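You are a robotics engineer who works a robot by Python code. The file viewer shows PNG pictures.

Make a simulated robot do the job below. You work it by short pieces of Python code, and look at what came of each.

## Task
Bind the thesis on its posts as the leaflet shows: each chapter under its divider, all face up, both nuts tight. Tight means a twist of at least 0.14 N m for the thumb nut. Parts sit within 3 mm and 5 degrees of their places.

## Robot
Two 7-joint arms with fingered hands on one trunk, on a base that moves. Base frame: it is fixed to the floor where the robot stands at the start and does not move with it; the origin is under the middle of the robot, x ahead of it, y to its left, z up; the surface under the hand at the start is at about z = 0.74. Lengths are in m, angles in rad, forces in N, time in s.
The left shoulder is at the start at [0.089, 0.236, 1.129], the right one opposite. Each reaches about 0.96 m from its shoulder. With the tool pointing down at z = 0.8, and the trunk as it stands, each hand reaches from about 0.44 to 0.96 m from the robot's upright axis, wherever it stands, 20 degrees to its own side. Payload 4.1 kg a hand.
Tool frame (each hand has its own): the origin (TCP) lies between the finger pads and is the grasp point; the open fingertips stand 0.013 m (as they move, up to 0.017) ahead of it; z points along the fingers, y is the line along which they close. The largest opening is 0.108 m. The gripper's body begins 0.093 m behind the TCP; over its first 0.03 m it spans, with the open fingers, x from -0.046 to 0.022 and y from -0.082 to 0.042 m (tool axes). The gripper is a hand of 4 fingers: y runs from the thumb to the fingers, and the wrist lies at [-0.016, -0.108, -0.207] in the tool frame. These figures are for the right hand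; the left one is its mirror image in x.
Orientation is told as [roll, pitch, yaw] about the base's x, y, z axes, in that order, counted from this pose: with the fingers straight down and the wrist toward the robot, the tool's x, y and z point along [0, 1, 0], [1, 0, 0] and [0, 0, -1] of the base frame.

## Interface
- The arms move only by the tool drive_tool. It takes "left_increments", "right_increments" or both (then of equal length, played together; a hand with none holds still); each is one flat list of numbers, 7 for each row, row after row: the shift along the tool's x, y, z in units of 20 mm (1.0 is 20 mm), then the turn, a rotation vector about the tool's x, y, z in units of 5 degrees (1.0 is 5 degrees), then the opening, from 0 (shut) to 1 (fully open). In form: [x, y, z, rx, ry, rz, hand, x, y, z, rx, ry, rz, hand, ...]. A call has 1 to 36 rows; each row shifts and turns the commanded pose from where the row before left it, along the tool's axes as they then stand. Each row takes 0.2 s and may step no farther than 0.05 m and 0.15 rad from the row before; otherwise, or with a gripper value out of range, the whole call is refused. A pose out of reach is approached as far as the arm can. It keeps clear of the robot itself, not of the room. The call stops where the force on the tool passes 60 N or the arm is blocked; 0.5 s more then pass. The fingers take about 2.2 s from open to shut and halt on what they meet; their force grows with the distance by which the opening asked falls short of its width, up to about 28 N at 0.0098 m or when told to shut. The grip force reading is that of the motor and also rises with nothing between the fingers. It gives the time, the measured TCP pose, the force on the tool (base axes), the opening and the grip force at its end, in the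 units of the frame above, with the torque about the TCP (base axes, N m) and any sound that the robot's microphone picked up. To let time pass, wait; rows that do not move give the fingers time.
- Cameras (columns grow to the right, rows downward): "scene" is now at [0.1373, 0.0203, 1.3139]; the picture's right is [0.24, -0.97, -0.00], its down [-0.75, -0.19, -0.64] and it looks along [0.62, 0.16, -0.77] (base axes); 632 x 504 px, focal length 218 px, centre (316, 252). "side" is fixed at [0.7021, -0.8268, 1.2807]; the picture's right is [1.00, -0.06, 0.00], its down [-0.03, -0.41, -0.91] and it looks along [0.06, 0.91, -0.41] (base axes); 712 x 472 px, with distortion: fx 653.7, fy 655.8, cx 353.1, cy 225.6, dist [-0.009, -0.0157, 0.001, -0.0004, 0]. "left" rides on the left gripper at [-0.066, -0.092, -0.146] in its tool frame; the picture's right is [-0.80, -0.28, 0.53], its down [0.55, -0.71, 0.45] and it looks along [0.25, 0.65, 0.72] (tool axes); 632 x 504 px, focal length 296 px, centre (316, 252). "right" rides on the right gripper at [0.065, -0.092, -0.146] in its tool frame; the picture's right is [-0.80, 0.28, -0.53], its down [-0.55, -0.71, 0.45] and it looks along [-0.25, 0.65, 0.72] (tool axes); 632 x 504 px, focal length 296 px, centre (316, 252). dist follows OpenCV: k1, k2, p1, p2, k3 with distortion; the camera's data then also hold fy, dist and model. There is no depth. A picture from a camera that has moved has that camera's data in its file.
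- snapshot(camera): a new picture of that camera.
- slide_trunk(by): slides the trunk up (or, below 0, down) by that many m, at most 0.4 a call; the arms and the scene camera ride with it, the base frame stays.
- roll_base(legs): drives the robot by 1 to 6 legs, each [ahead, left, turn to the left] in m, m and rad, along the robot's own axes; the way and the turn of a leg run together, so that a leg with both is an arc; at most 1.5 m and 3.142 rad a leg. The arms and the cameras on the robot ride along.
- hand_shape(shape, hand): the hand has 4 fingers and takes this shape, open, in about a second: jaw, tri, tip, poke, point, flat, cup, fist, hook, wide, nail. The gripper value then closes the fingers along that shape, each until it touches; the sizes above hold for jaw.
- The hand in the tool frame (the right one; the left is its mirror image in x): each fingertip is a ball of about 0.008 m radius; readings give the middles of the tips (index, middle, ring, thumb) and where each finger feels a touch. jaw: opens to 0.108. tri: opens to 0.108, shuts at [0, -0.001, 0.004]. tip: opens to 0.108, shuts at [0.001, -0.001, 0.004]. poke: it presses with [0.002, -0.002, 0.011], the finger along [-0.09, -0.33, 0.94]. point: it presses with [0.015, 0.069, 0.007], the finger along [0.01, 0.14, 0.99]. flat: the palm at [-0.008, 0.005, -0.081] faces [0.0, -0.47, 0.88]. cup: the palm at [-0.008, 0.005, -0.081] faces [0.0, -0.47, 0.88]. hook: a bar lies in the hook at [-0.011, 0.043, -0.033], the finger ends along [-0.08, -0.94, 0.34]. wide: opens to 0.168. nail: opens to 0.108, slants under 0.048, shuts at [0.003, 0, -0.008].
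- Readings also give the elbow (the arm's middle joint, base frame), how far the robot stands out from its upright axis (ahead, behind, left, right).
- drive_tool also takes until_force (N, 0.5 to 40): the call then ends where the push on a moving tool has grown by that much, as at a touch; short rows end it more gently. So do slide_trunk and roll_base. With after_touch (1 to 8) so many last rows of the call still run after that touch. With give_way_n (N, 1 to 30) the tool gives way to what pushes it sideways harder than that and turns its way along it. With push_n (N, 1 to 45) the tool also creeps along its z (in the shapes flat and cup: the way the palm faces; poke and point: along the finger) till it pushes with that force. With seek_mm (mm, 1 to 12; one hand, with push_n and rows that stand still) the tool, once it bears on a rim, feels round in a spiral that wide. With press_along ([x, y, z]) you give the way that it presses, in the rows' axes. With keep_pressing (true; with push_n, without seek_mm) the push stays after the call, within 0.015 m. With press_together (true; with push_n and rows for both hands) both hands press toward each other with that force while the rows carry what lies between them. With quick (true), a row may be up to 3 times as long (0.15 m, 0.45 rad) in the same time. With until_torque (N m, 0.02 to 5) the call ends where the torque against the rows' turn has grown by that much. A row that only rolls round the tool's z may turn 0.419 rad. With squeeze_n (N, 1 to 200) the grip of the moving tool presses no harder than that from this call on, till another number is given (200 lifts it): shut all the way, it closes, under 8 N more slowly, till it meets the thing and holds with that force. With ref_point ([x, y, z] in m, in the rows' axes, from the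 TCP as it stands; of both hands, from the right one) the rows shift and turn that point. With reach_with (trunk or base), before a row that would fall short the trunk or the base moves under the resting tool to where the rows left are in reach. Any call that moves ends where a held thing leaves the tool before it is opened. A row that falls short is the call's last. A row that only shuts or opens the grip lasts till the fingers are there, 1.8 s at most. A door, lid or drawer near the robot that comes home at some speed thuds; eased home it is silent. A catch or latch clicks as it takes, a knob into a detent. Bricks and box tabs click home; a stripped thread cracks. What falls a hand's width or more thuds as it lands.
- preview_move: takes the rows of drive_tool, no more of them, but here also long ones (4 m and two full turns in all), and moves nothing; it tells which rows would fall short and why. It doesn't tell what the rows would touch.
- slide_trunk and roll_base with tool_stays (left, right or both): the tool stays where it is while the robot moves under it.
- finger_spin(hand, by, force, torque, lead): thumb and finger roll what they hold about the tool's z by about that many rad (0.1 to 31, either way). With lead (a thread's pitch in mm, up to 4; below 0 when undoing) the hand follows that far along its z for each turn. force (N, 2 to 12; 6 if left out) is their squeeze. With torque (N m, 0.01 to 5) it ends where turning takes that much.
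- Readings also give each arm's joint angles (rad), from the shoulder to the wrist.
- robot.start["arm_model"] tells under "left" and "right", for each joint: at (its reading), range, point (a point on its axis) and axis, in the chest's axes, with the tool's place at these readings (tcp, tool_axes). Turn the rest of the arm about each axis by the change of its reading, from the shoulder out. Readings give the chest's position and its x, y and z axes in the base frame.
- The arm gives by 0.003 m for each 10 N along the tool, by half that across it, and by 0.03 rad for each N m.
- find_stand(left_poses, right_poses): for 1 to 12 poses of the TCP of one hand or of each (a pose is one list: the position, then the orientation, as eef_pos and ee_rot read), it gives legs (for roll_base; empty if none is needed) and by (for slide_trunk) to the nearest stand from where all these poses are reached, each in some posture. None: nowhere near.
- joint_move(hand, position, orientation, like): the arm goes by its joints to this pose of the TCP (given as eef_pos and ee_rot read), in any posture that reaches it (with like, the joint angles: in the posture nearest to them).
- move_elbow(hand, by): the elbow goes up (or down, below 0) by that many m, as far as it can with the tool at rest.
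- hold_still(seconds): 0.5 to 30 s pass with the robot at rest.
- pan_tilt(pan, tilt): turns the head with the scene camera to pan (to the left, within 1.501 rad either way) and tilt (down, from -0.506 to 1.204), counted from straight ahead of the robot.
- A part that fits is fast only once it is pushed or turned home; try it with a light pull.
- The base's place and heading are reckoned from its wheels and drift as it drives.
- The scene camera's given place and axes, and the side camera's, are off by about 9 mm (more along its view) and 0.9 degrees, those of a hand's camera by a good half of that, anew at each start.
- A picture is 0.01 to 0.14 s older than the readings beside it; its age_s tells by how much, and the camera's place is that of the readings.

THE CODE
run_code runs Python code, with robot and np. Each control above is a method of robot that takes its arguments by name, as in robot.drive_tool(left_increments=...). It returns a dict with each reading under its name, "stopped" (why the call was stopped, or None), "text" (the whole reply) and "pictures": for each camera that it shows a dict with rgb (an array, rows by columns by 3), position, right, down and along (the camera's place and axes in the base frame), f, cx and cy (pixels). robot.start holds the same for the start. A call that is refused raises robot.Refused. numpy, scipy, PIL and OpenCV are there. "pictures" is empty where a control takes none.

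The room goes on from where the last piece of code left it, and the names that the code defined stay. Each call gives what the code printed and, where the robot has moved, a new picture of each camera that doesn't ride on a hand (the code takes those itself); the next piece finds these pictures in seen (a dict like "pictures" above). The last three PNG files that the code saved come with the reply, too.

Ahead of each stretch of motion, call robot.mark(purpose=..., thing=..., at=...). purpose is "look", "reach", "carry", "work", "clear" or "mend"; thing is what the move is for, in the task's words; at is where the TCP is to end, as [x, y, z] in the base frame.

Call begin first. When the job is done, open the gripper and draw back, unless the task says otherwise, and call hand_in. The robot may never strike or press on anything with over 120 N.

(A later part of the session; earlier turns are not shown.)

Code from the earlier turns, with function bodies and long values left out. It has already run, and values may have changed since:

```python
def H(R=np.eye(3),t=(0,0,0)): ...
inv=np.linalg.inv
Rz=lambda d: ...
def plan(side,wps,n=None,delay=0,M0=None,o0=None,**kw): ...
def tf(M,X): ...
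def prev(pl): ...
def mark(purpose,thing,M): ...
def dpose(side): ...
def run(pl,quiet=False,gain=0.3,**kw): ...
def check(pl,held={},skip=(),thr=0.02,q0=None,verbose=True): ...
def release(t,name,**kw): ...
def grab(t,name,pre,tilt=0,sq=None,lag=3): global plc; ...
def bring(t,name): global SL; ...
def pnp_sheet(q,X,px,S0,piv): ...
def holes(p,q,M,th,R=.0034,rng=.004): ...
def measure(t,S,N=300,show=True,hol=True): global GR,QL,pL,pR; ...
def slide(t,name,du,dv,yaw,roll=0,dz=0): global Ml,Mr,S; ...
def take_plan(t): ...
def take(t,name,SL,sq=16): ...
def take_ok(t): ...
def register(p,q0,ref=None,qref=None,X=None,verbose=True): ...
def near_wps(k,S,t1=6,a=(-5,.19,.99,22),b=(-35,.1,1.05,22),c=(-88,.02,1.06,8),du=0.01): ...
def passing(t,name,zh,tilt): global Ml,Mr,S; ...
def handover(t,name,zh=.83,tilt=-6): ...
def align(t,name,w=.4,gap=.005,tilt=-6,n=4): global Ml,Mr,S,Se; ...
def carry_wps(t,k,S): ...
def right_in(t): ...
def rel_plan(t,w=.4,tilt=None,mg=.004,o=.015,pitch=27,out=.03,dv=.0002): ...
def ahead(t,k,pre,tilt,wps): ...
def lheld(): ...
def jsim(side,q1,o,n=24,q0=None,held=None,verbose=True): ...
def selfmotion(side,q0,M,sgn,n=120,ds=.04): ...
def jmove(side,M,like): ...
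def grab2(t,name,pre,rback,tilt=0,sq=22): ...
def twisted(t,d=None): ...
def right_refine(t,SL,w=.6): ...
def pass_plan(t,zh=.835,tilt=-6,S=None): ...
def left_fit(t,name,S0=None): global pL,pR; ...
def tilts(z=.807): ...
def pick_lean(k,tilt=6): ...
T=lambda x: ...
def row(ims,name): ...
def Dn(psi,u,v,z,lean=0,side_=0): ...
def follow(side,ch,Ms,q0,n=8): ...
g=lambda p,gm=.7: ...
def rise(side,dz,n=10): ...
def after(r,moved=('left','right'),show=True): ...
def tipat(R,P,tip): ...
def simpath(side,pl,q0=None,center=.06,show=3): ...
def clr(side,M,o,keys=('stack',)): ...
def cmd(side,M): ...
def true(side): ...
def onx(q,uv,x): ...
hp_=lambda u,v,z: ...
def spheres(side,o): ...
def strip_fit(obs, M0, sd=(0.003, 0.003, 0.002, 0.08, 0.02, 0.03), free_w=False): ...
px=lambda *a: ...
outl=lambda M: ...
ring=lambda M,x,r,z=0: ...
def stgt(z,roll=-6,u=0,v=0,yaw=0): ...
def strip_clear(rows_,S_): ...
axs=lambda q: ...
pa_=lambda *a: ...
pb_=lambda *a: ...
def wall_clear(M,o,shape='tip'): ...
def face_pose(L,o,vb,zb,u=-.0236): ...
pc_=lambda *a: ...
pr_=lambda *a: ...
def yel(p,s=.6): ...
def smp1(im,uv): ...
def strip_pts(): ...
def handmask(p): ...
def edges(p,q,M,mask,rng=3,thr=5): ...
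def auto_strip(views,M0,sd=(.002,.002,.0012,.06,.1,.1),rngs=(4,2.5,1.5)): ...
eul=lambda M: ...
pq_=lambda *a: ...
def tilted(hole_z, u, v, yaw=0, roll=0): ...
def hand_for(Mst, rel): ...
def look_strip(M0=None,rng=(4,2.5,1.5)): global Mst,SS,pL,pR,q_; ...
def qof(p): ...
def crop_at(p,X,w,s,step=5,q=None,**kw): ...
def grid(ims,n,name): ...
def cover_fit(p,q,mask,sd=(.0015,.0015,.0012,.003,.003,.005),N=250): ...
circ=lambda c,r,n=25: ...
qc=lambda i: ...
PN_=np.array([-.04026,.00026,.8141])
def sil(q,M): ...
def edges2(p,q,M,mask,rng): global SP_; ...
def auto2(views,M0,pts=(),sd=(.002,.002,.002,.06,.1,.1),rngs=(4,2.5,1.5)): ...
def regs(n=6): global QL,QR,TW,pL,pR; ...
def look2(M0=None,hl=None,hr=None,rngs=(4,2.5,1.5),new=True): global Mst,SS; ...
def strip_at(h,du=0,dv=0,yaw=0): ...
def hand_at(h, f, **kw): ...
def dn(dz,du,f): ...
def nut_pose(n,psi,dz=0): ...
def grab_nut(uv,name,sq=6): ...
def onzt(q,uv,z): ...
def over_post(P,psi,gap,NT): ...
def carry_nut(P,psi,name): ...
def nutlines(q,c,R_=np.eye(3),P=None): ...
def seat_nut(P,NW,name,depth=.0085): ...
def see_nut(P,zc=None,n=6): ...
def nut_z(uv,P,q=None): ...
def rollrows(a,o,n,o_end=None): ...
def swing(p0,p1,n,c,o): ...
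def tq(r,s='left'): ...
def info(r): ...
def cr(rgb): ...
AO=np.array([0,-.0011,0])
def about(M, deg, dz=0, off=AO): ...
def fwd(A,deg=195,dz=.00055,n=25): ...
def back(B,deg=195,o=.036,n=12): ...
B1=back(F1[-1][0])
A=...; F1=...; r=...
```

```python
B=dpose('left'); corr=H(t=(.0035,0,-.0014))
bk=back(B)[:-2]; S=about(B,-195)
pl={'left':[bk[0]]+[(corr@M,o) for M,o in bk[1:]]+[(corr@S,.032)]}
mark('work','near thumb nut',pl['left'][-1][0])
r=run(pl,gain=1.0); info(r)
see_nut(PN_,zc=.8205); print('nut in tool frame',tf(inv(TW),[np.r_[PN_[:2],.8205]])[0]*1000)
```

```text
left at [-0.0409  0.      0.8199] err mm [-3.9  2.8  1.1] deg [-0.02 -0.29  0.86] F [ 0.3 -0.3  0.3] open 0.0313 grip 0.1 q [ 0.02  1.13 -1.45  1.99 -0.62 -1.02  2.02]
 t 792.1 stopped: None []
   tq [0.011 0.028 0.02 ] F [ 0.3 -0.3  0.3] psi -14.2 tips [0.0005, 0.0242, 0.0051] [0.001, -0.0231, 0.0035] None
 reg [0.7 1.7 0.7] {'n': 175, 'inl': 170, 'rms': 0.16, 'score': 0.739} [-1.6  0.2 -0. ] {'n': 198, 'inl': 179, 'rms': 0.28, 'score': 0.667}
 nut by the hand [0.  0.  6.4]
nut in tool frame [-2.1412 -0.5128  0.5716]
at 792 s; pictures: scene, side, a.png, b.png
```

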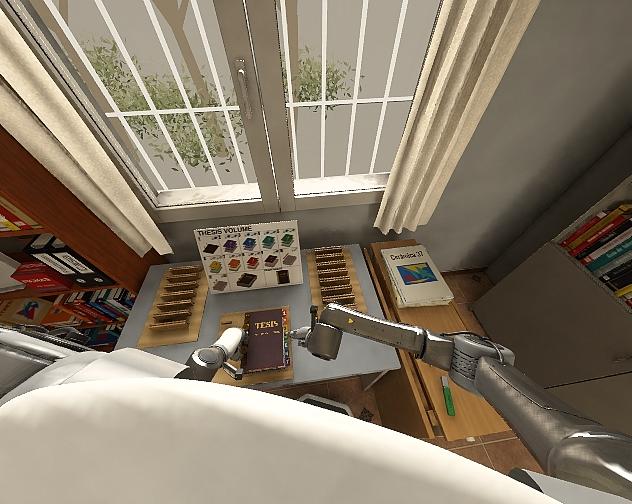

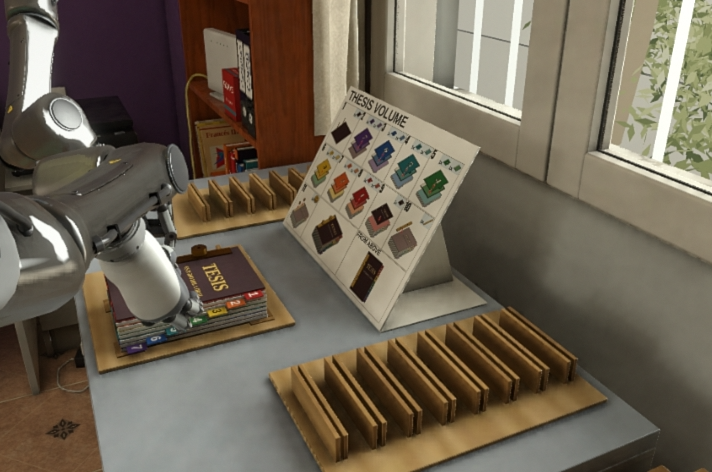

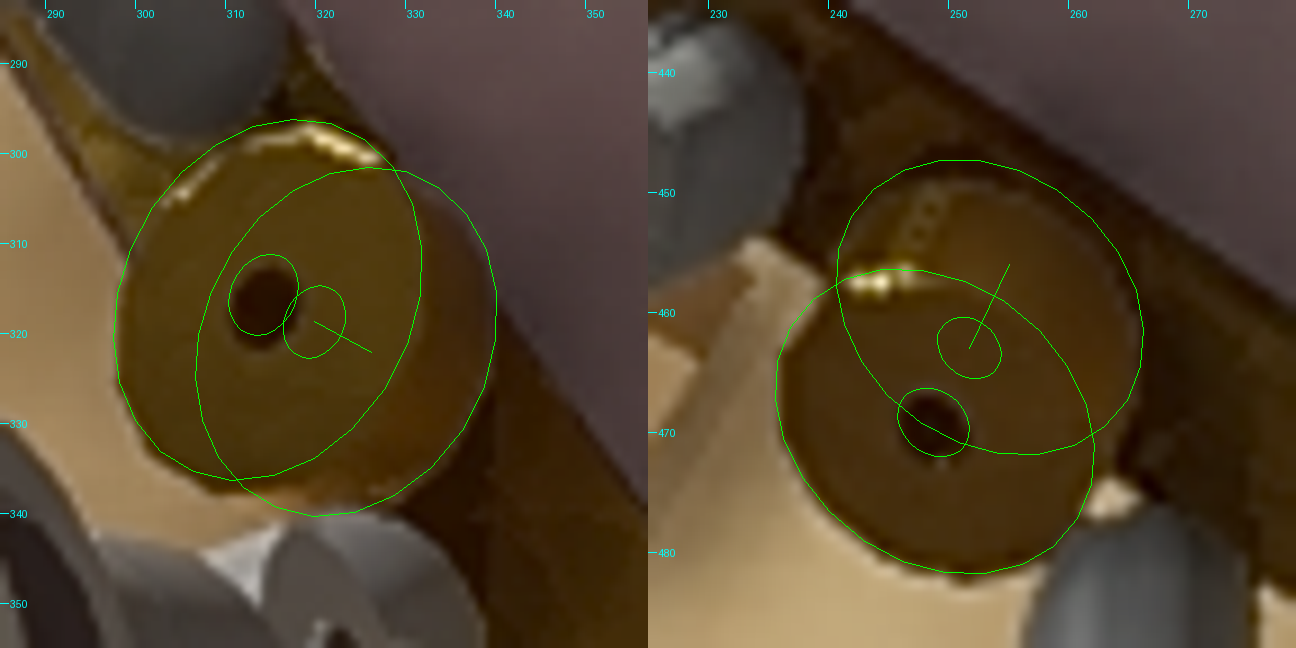

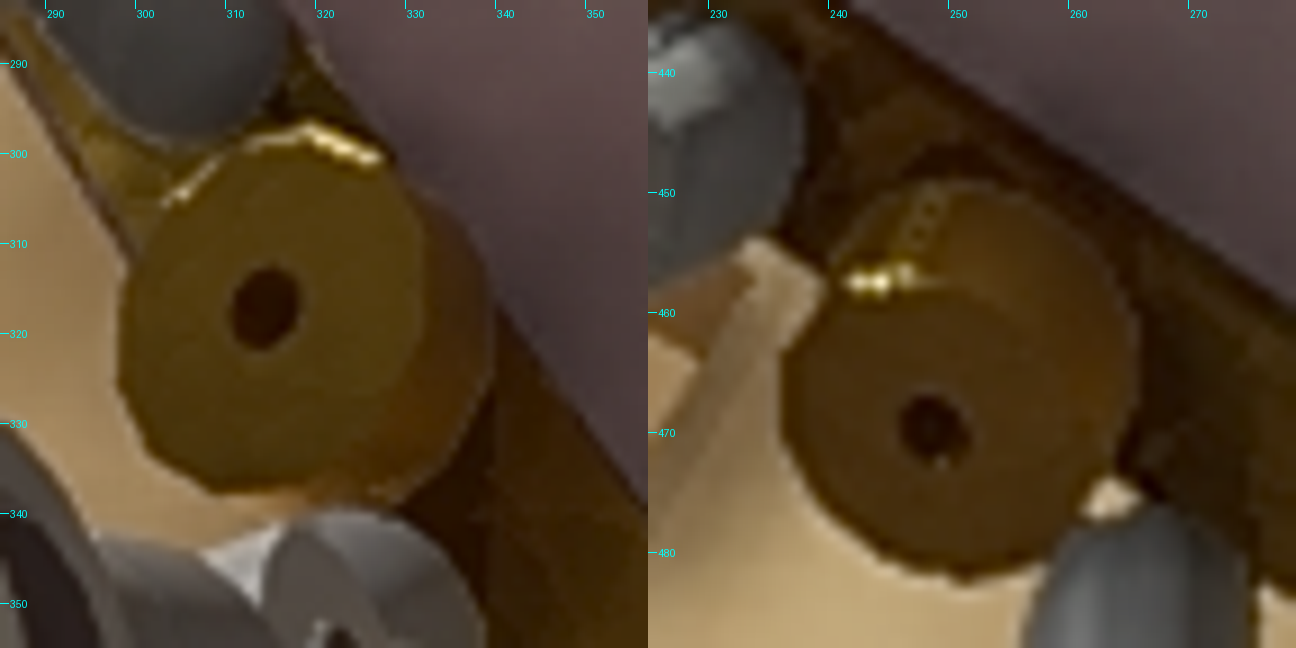

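```python
A=dpose('left')@H(t=(-.0019,0,0))
r=run({'left':[(A,.029),(A,0),(A,0)]},squeeze_n=13,gain=0); info(r)
F1=fwd(dpose('left'),deg=190,dz=0.0002,n=34)
r=run({'left':F1},gain=0,until_torque=.14); info(r)
see_nut(PN_,zc=.8205)
```

```text
left at [-0.0398 -0.0018  0.8195] err mm [ 1.6  0.  -0.4] deg [ 0.08 -0.14 -0.29] F [0.9 0.7 0.1] open 0.0202 grip 11.3 q [ 0.02  1.13 -1.45  1.99 -0.62 -1.02  2.01]
 t 794.2 stopped: None ['left_mean force: [0.35, 0.38, 0.06]', 'left_touch: [[0.0003, 0.0101, 0.004], -, -, [-0.0012, -0.014, 0.0032]]', 'right_mean force: [0.13, -0.35, 0.15]']
   tq [ 0.02   0.024 -0.04 ] F [0.9 0.7 0.1] psi -14.5 tips [-0.0014, 0.0143, 0.0037] [0.0005, -0.0198, 0.0026] [[0.0003, 0.0101, 0.004], None, None, [-0.0012, -0.014, 0.0032]]
   left at [-0.0426 -0.0028  0.8204] err mm [ 0.9 -1.8  0.7] deg [ 0.06  0.14 -0.18] F [-1.6  0.8 -0.2] open 0.0184 grip 12.9 q [ 0.52  0.97 -1.36  1.58 -1.74  1.38  0.65]
 t 801.5 stopped: None ['left_touch: [[0.0004, 0.0115, 0.0039], -, -, [-0.0004, -0.0133, 0.003]]']
   tq [-0.006  0.013  0.02 ] F [-1.6  0.8 -0.2] psi 155.7 tips [-0.0014, 0.0143, 0.0037] [0.0011, -0.0195, 0.0028] [[0.0004, 0.0115, 0.0039], None, None, [-0.0004, -0.0133, 0.003]]
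 reg [-0.   1.3  0.5] {'n': 80, 'inl': 68, 'rms': 0.34, 'score': 0.717} [-0.9 -0.  -0.4] {'n': 198, 'inl': 176, 'rms': 0.27, 'score': 0.688}
 nut by the hand [0.  0.  6.4]
at 802 s; pictures: scene, side, a.png, b.png
```

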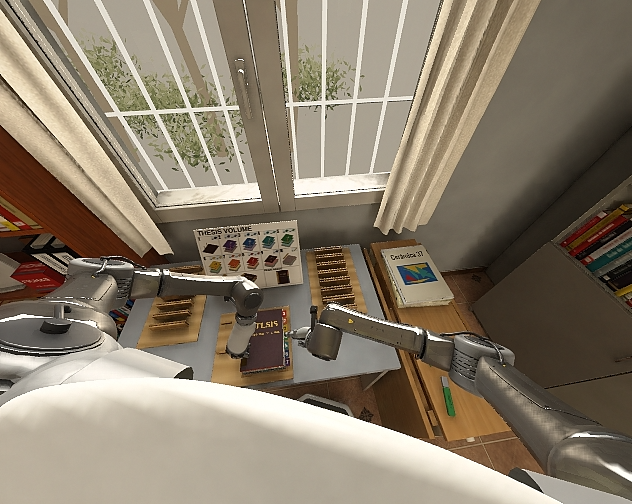

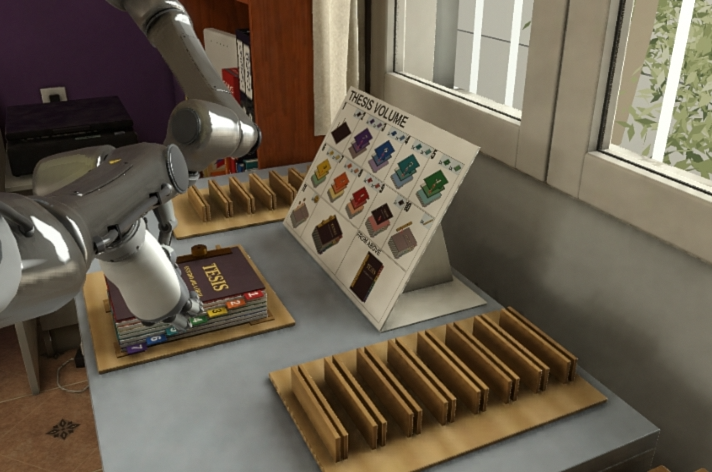

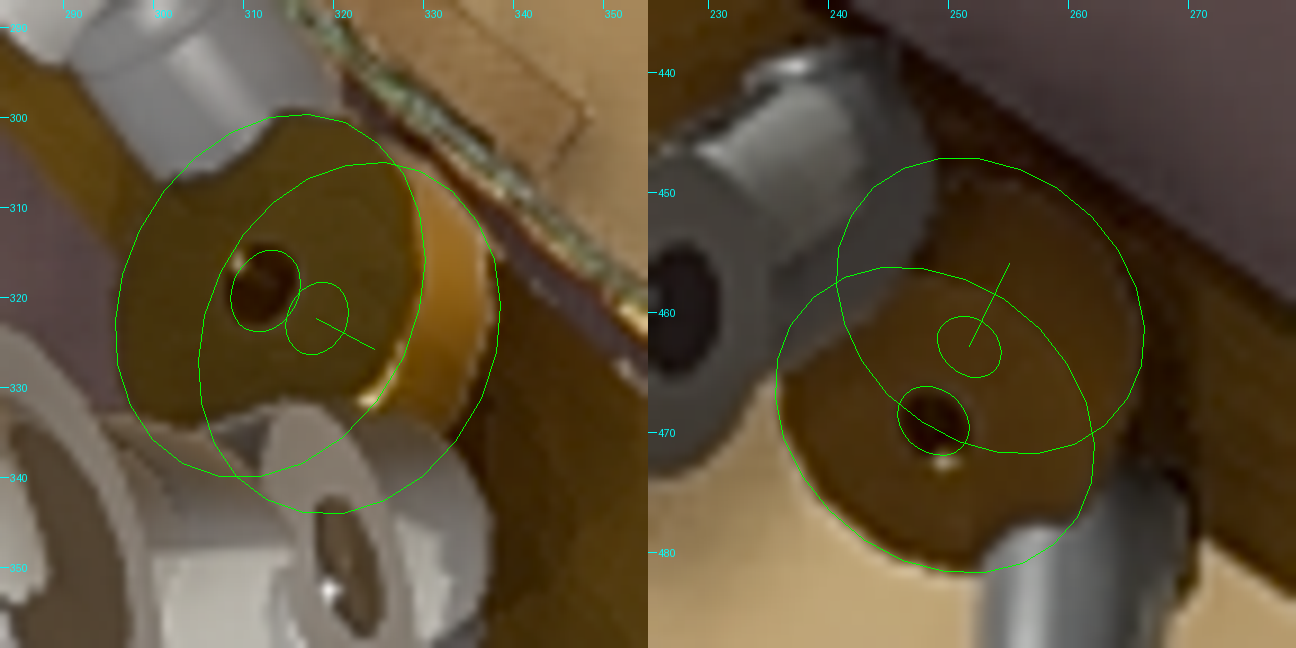

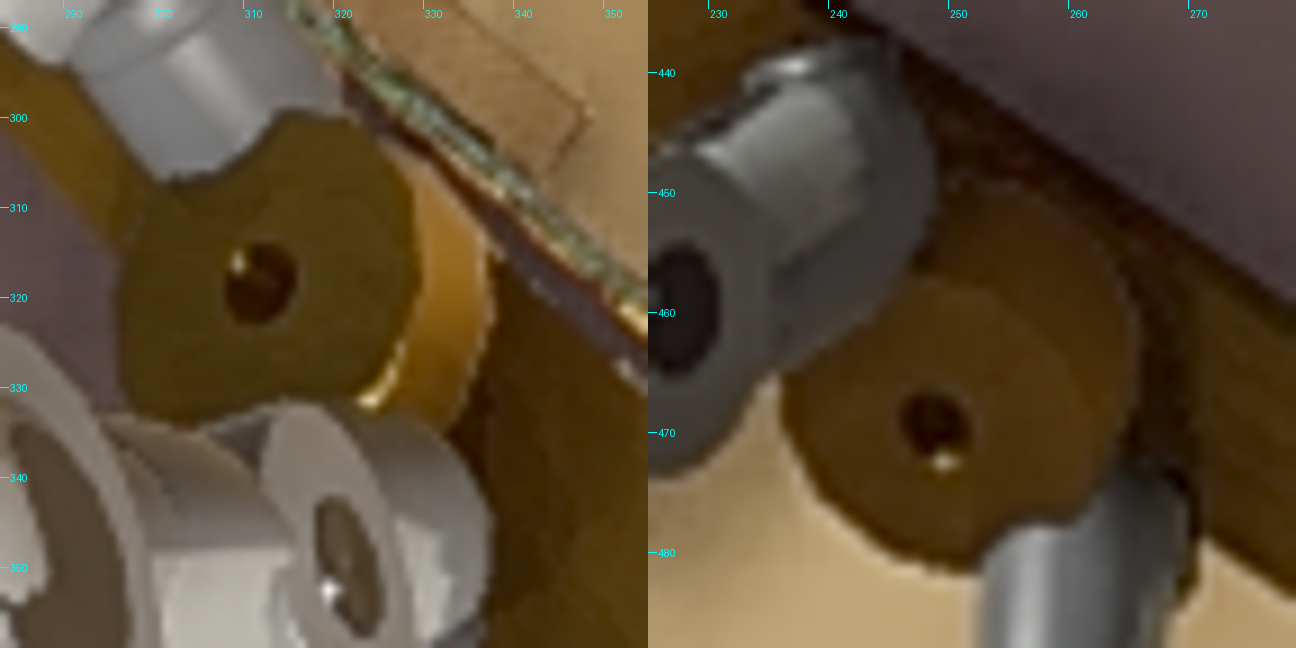

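```python
F1=fwd(dpose('left'),deg=105,dz=0.0002,n=22)
check({'left':F1},thr=.12); t=prev({'left':F1}); print([l for l in r['text'].split('\n') if 'allow' in l])
```

```text
rows 22 near: {'left desk': (65, 21), 'left board': (59, 21), 'left stack': (3, 21), 'left post-1': (-5, 21), 'left post1': (58, 0), 'hands ': (51, 20)} [('left', 'margin 0.30 err 0.0000')]
 preview: ['every row is in reach']
["left joints allow a turn about the tool's z of: [2.443, -5.585]"]
at 802 s; pictures: scene, side
```

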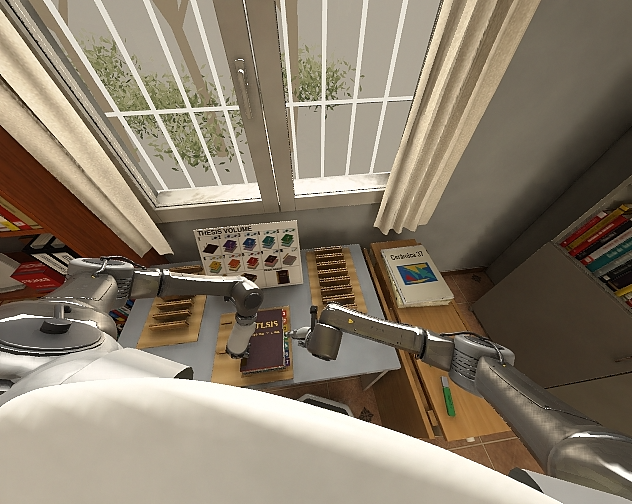

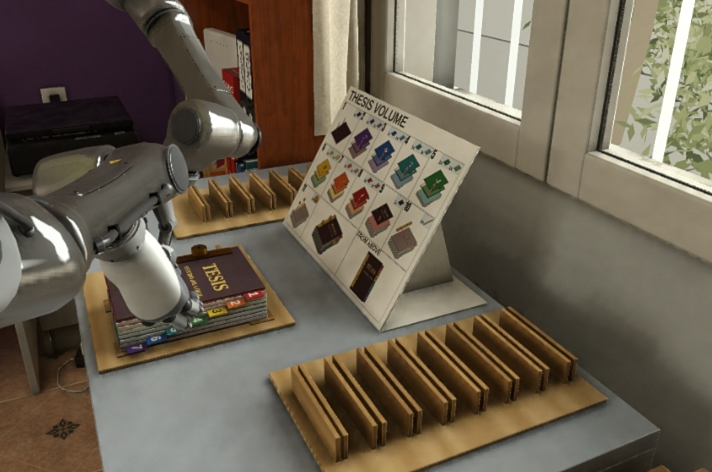

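```python
F1=fwd(dpose('left'),deg=100,dz=0.0002,n=21)
r=run({'left':F1},gain=0,until_torque=.14); info(r)
see_nut(PN_,zc=.8205)
```

```text
left at [-0.0421 -0.0012  0.8212] err mm [-0.2 -0.6  1.7] deg [-0.25  0.05 -0.27] F [-0.7  1.9  0. ] open 0.0187 grip 13.5 q [ 0.83  0.79 -1.95  1.95 -2.57  1.61 -0.01]
 t 806.2 stopped: None ['left_touch: [[-0.0008, 0.0092, 0.0041], -, -, [0.0007, -0.0122, 0.0029]]']
   tq [0.08  0.012 0.02 ] F [-0.7  1.9  0. ] psi 55.6 tips [-0.0014, 0.0143, 0.0037] [0.0011, -0.0195, 0.0028] [[-0.0008, 0.0092, 0.0041], None, None, [0.0007, -0.0122, 0.0029]]
 reg [0.9 2.2 0.8] {'n': 111, 'inl': 109, 'rms': 0.2, 'score': 0.686} [-1.  -0.1 -0.2] {'n': 200, 'inl': 177, 'rms': 0.28, 'score': 0.69}
 nut by the hand [0.  0.  6.4]
at 806 s; pictures: scene, side, a.png, b.png
```

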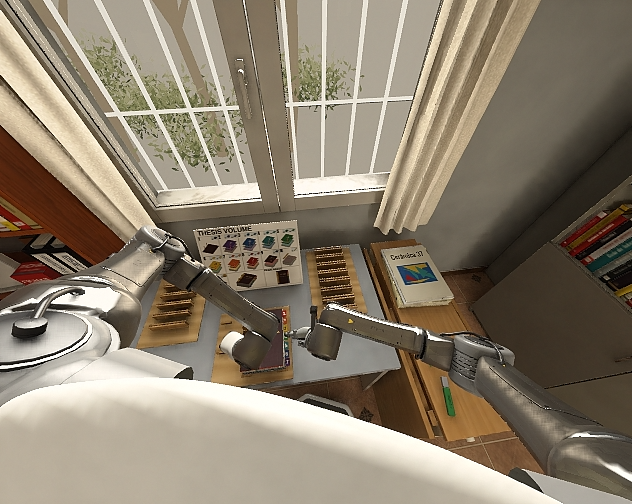

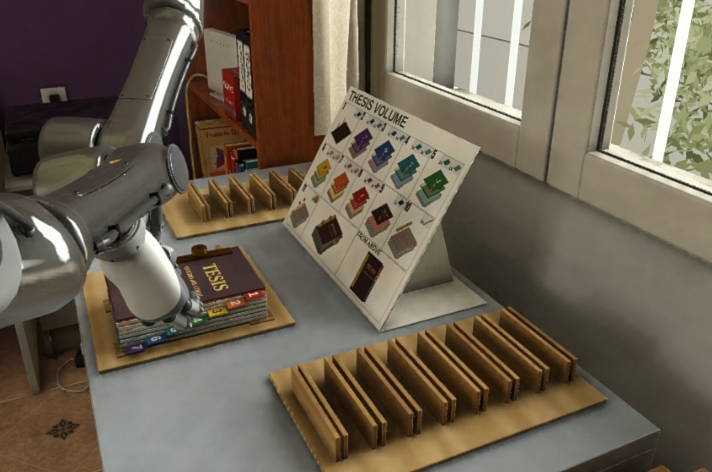

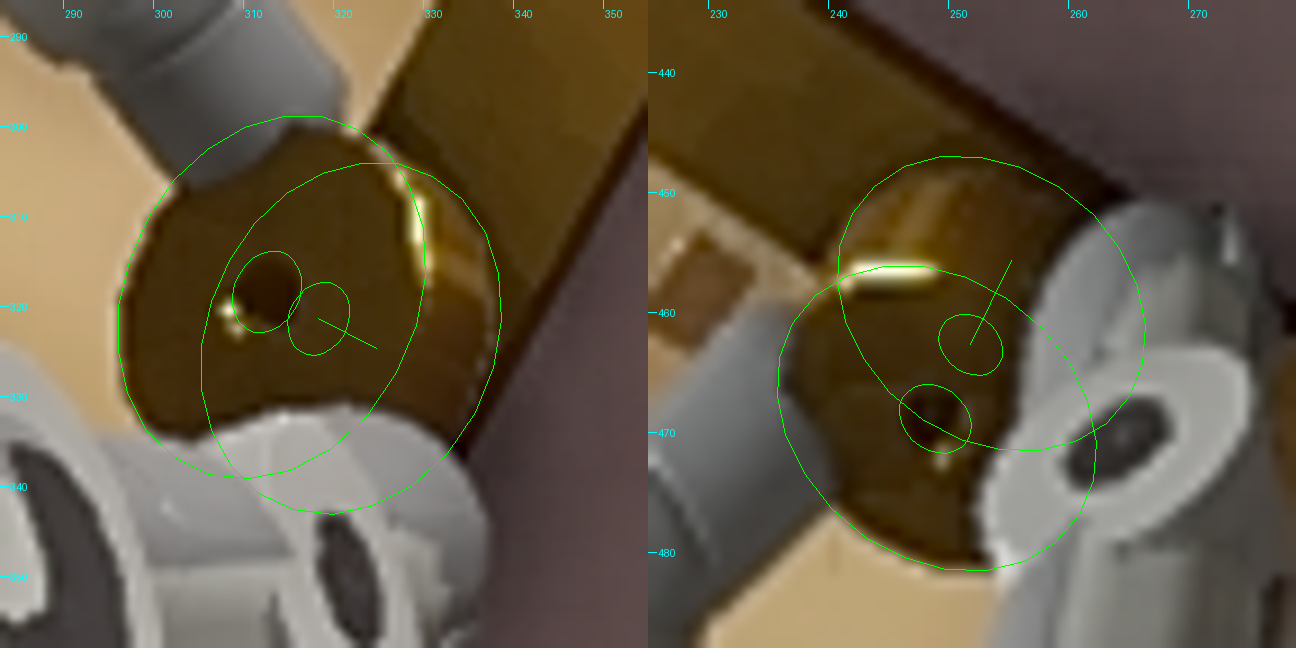

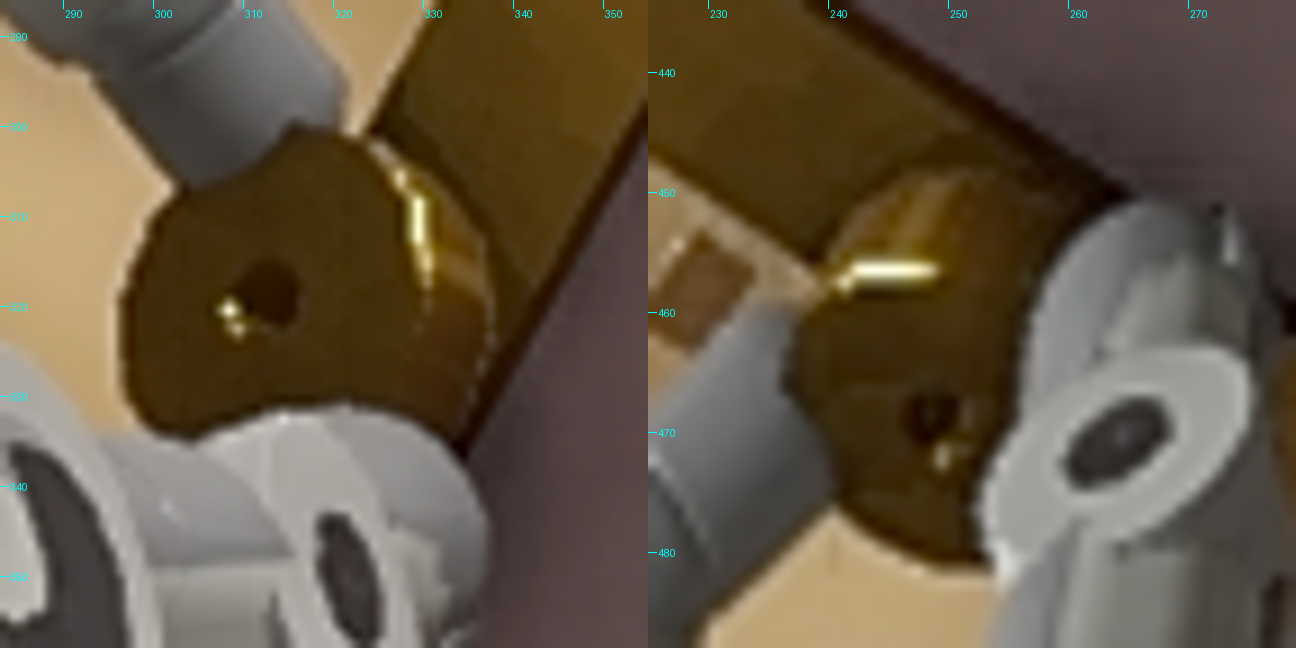

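```python
B=dpose('left'); bk=back(B,deg=200)[:-2]; S=about(B,-200)
pl={'left':bk+[(S,.032)]}
r=run(pl,gain=1.0); info(r)
see_nut(PN_,zc=.8203); print('nut in tool frame',tf(inv(TW),[np.r_[PN_[:2],.8203]])[0]*1000)
```

```text
left at [-0.0407 -0.0026  0.8198] err mm [ 2.  -0.   0.3] deg [ 0.14  0.32 -0.07] F [ 0.6 -0.4  0.4] open 0.0348 grip 0.0 q [-0.02  1.16 -0.96  1.66 -1.27  0.54  1.47]
 t 810.5 stopped: None []
   tq [ 0.015 -0.017 -0.04 ] F [ 0.6 -0.4  0.4] psi -104.2 tips [-0.0004, 0.0219, 0.0037] [0.0007, -0.0231, 0.0024] None
 reg [ 0.5 -0.1  0.2] {'n': 197, 'inl': 166, 'rms': 0.32, 'score': 0.737} [-1.  -0.  -0.3] {'n': 204, 'inl': 180, 'rms': 0.29, 'score': 0.684}
 nut by the hand [0.  0.  6.2]
nut in tool frame [-1.6129 -2.1372  0.1971]
at 811 s; pictures: scene, side, a.png, b.png
```

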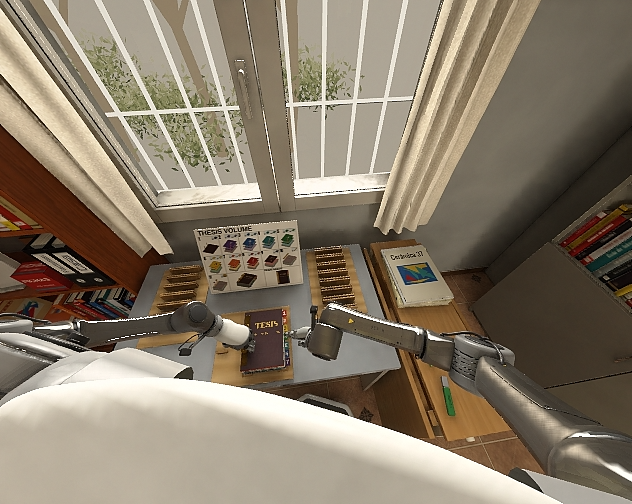

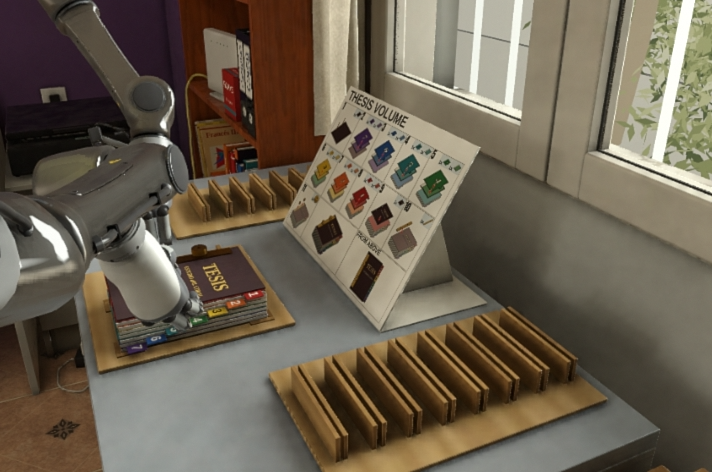

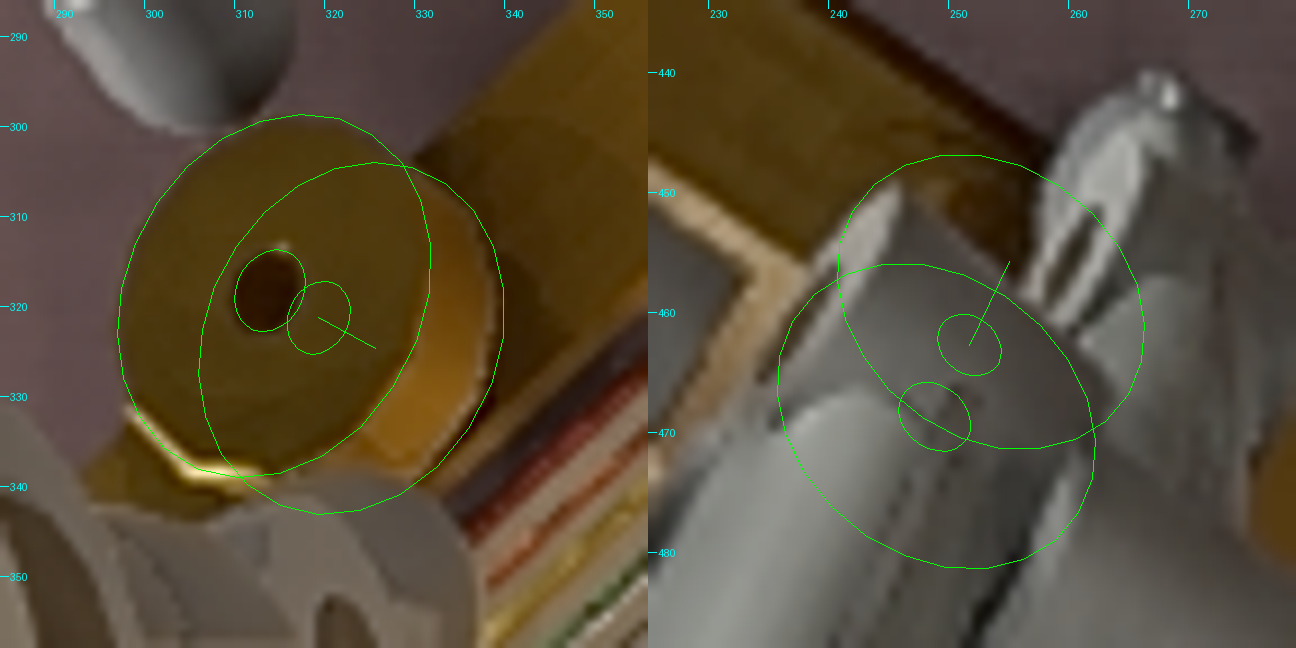

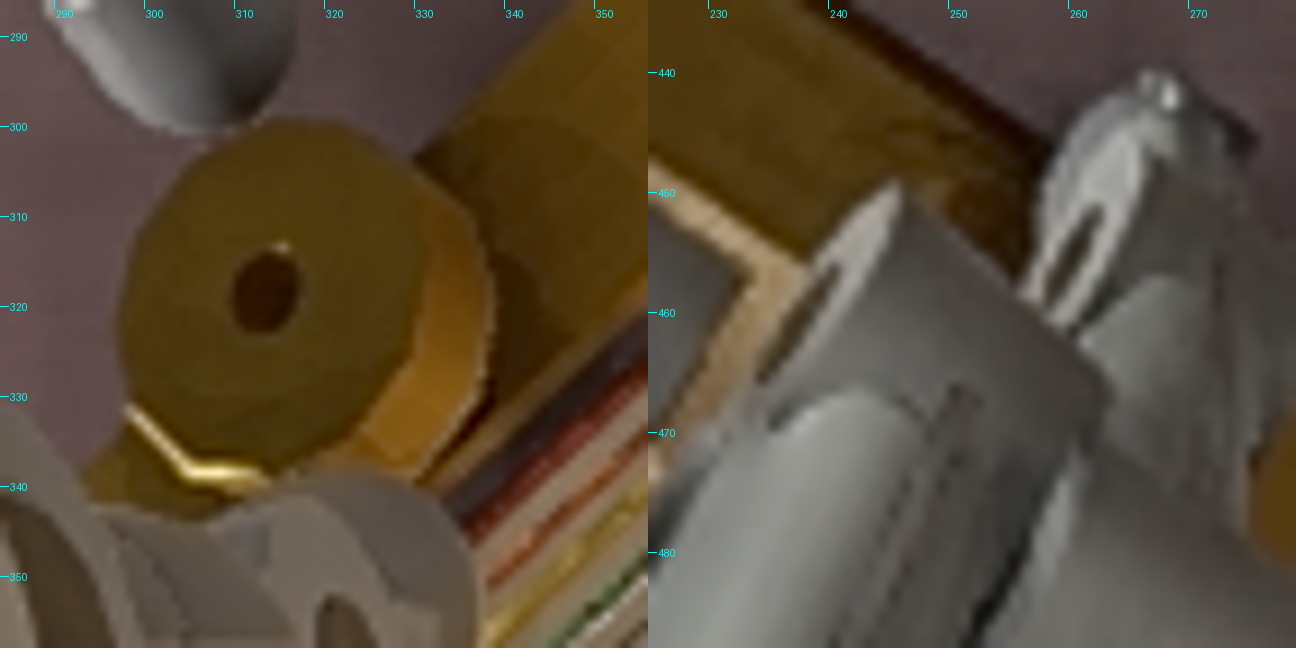

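```python
A=dpose('left')@H(t=(-.0012,-.0008,0))
r=run({'left':[(A,.029),(A,0),(A,0)]},squeeze_n=15,gain=0); info(r)
F1=fwd(dpose('left'),deg=185,dz=0.0002,n=36)
r=run({'left':F1},gain=0,until_torque=.15); info(r)
see_nut(PN_,zc=.8200)
```

```text
left at [-0.043  -0.0026  0.8217] err mm [-1.4 -1.   1.9] deg [ 0.07 -0.19 -0.17] F [-0.1 -0.5  0.6] open 0.0219 grip 6.4 q [-0.02  1.16 -0.96  1.66 -1.27  0.53  1.46]
 t 812.4 stopped: None ['left_mean force: [0.12, -0.66, 0.06]', 'left_touch: [[0.0002, 0.012, 0.0044], -, -, [0.0015, -0.0129, 0.0028]]', 'right_mean force: [0.18, 0.05, 0.1]']
   tq [ 0.013  0.006 -0.02 ] F [-0.1 -0.5  0.6] psi -104.4 tips [0.0003, 0.0173, 0.0036] [0.001, -0.0192, 0.0031] [[0.0002, 0.012, 0.0044], None, None, [0.0015, -0.0129, 0.0028]]
   left at [-0.0416 -0.0016  0.8207] err mm [-0.6 -2.2  1.1] deg [  0.63  -0.96 104.89] F [ 1.6 -1.3 -1.6] open 0.0206 grip 15.0 q [ 0.43  1.02 -1.26  1.55 -1.61  1.28  0.79]
 t 816.7 stopped: stopped in row 17 (left hand): the torque grew by the amount asked; the commanded pose is now the measured one ['left_touch: [[-0.0003, 0.0116, 0.0037], -, -, [0.0013, -0.0118, 0.0029]]', 'stopped in row 17 (left hand): the torque grew by the amount asked; the commanded pose is now the measured one']
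   tq [0.   0.   0.14] F [ 1.6 -1.3 -1.6] psi 175.7 tips [-0.0011, 0.0163, 0.0041] [-0.0002, -0.0178, 0.0031] [[-0.0003, 0.0116, 0.0037], None, None, [0.0013, -0.0118, 0.0029]]
 reg [-0.9  1.4  0.2] {'n': 77, 'inl': 77, 'rms': 0.2, 'score': 0.75} [-1.2 -0.2 -0.2] {'n': 196, 'inl': 177, 'rms': 0.28, 'score': 0.697}
 nut by the hand [0.  0.  5.9]
at 817 s; pictures: scene, side, a.png, b.png
```

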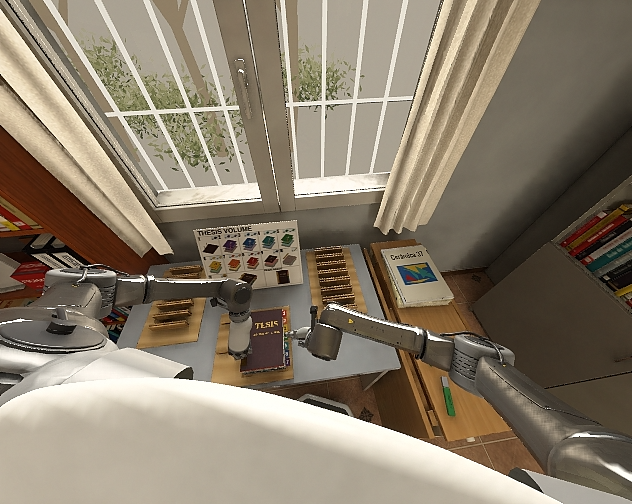

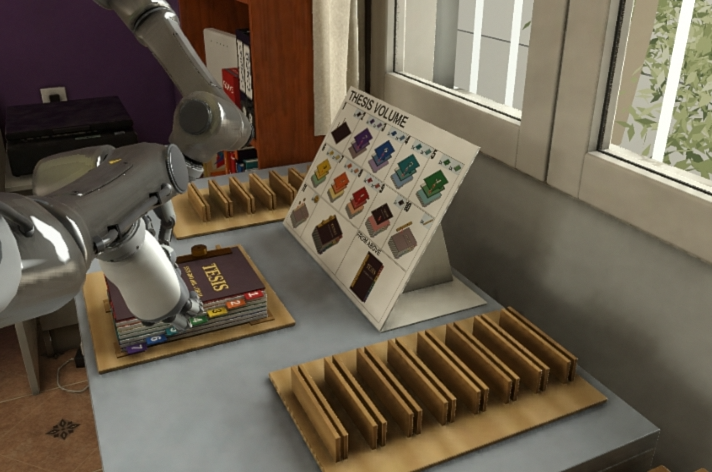

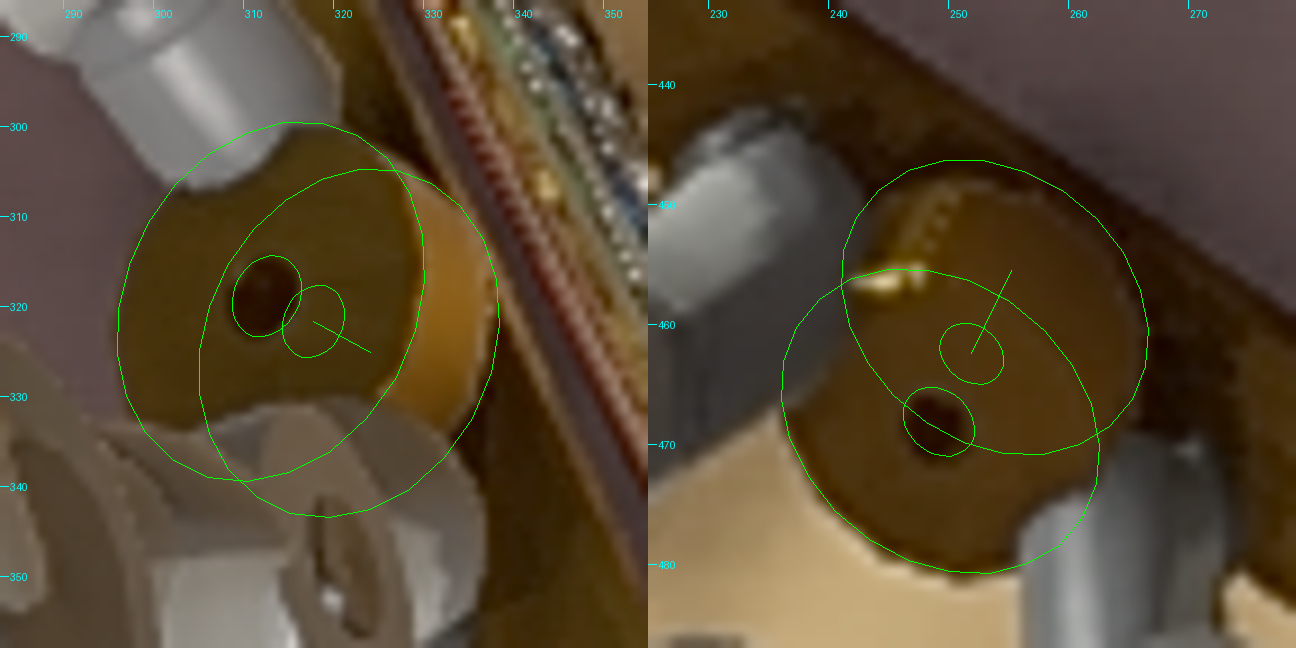

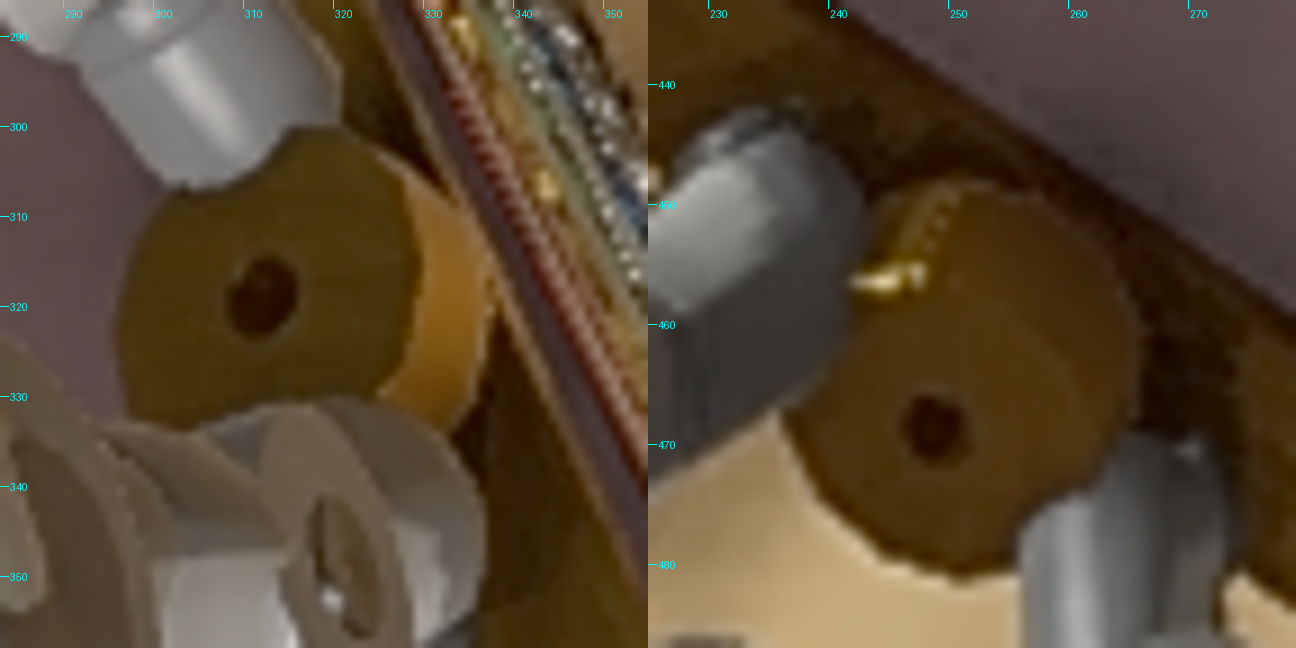

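```python
rows=[x for i in range(24) for x in (0,0,0,0,0,np.degrees(.025)/5,0)]
r=robot.drive_tool(left_increments=rows,until_torque=.08); after(r,moved=('left',)); info(r)
see_nut(PN_,zc=.8200)
```

```text
left at [-0.042  -0.0014  0.821 ] F [1.7 1.9 0. ] open 0.0205 grip 15.4 q [ 0.47  1.   -1.3   1.56 -1.66  1.33  0.72]
   right at [-0.0227 -0.1746  0.8532] F [ 0.9 -0.8  0.7] open 0.0232 grip 0.0 q [ 0.62  0.28 -1.38  1.63 -2.72  1.03 -0.3 ]
 t 819.5 stopped: stopped in row 7 (left hand): the torque grew by the amount asked; the commanded pose is now the measured one ['left_touch: [[-0.001, 0.0125, 0.0044], -, -, [0.0006, -0.012, 0.0026]]', "left joints allow a turn about the tool's z of: [2.618, -2.094]", 'stopped in row 7 (left hand): the torque grew by the amount asked; the commanded pose is now the measured one']
   tq [-0.028  0.011  0.19 ] F [1.7 1.9 0. ] psi 167.2 tips [-0.0008, 0.0175, 0.0039] [0.0003, -0.0163, 0.002] [[-0.001, 0.0125, 0.0044], None, None, [0.0006, -0.012, 0.0026]]
 reg [-0.4  1.9 -0.1] {'n': 82, 'inl': 81, 'rms': 0.17, 'score': 0.738} [-0.8 -0.2 -0.2] {'n': 198, 'inl': 176, 'rms': 0.3, 'score': 0.685}
 nut by the hand [0.  0.  5.9]
at 820 s; pictures: scene, side, a.png, b.png
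```

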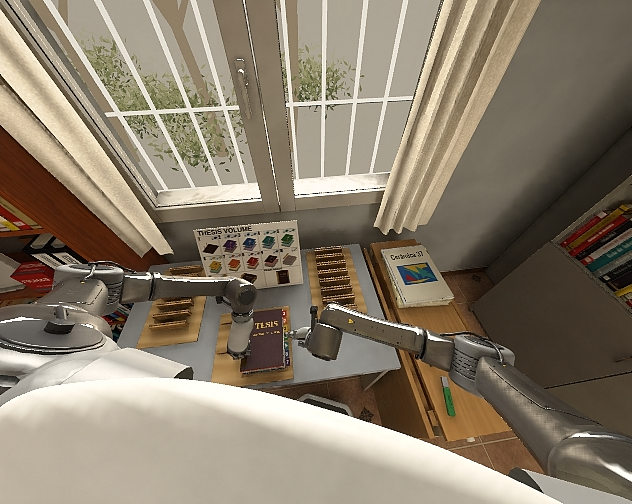

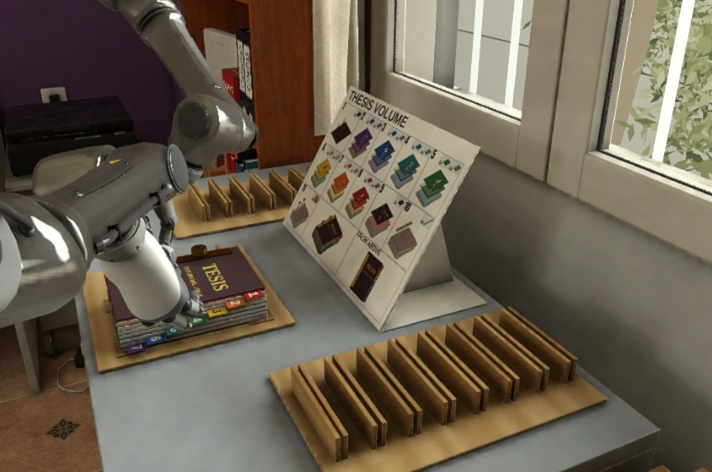

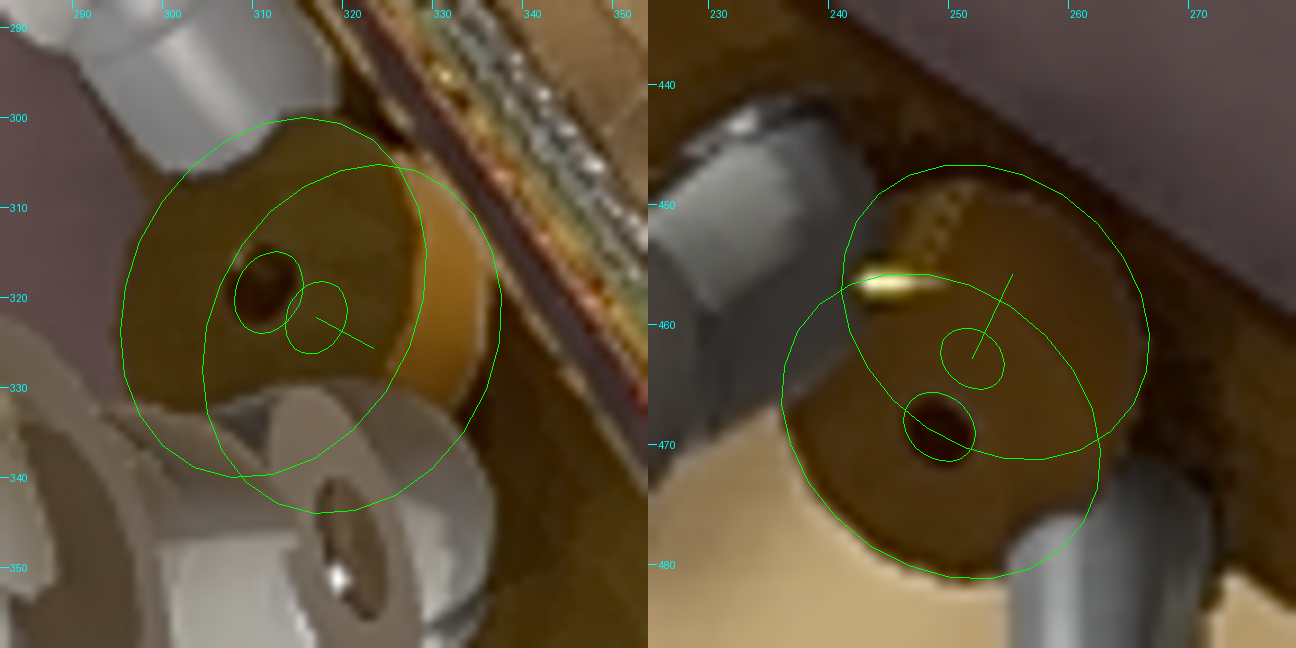

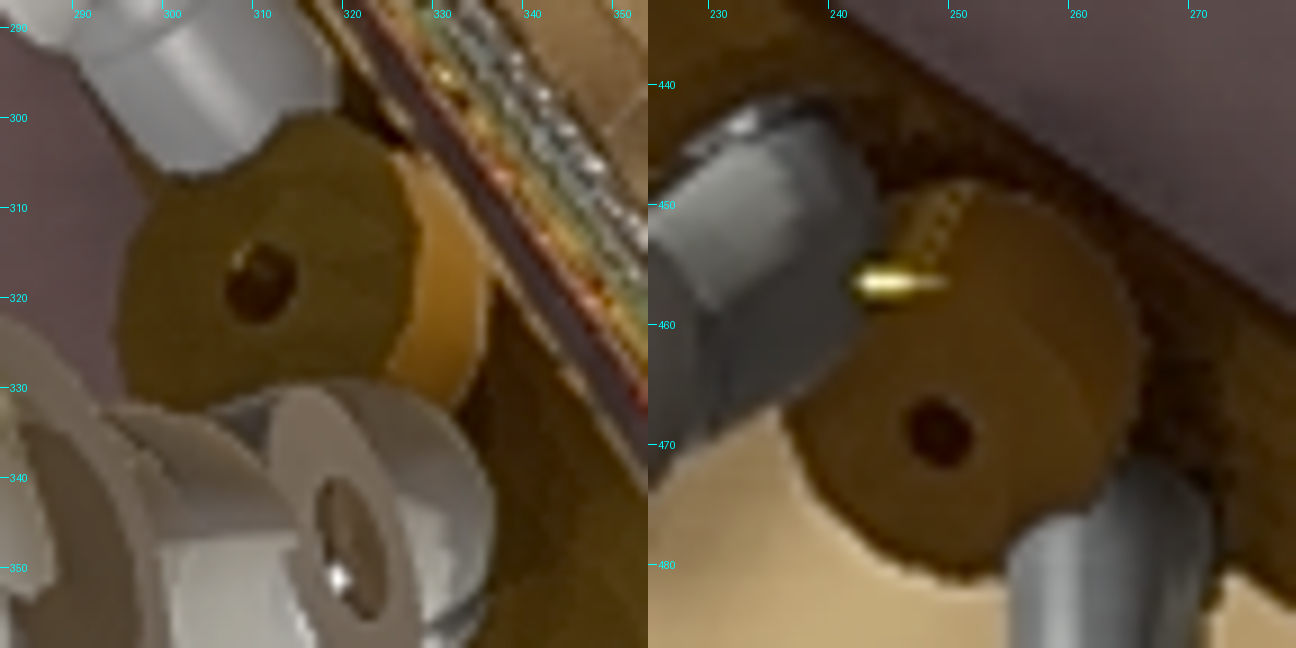

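```python
A=dpose('left'); p0=np.degrees(np.arctan2(A[1,1],A[0,1]))-360; Rr=dpose('right')
L1=H(t=(0,0,.035))@A; L2=Dn(-150,-.045,.06,.895); L3=Dn(-105,-.06,.14,.93)
pl={'left':[(A,.04)]+plan('left',[(L1,.04,2),(L2,.075),(L3,.108)],step=.03,o0=.04)}
n=len(pl['left'])
pl['right']=plan('right',[(H(t=(-.015,-.025,.04))@Rr,.035),(H(t=(-.05,-.08,.09))@Rr,.108)],n=n)
print(n); check(pl,thr=.06); prev(pl)
```

```text
17
 rows 17 near: {'left stack': (4, 0), 'left post-1': (15, 0), 'left post1': (42, 0), 'right stack': (47, 0), 'right tab green': (58, 0)} [('left', 'margin 0.65 err 0.0000'), ('right', 'margin 0.16 err 0.0000')]
 preview: ['every row is in reach']
at 820 s; pictures: scene, side
```

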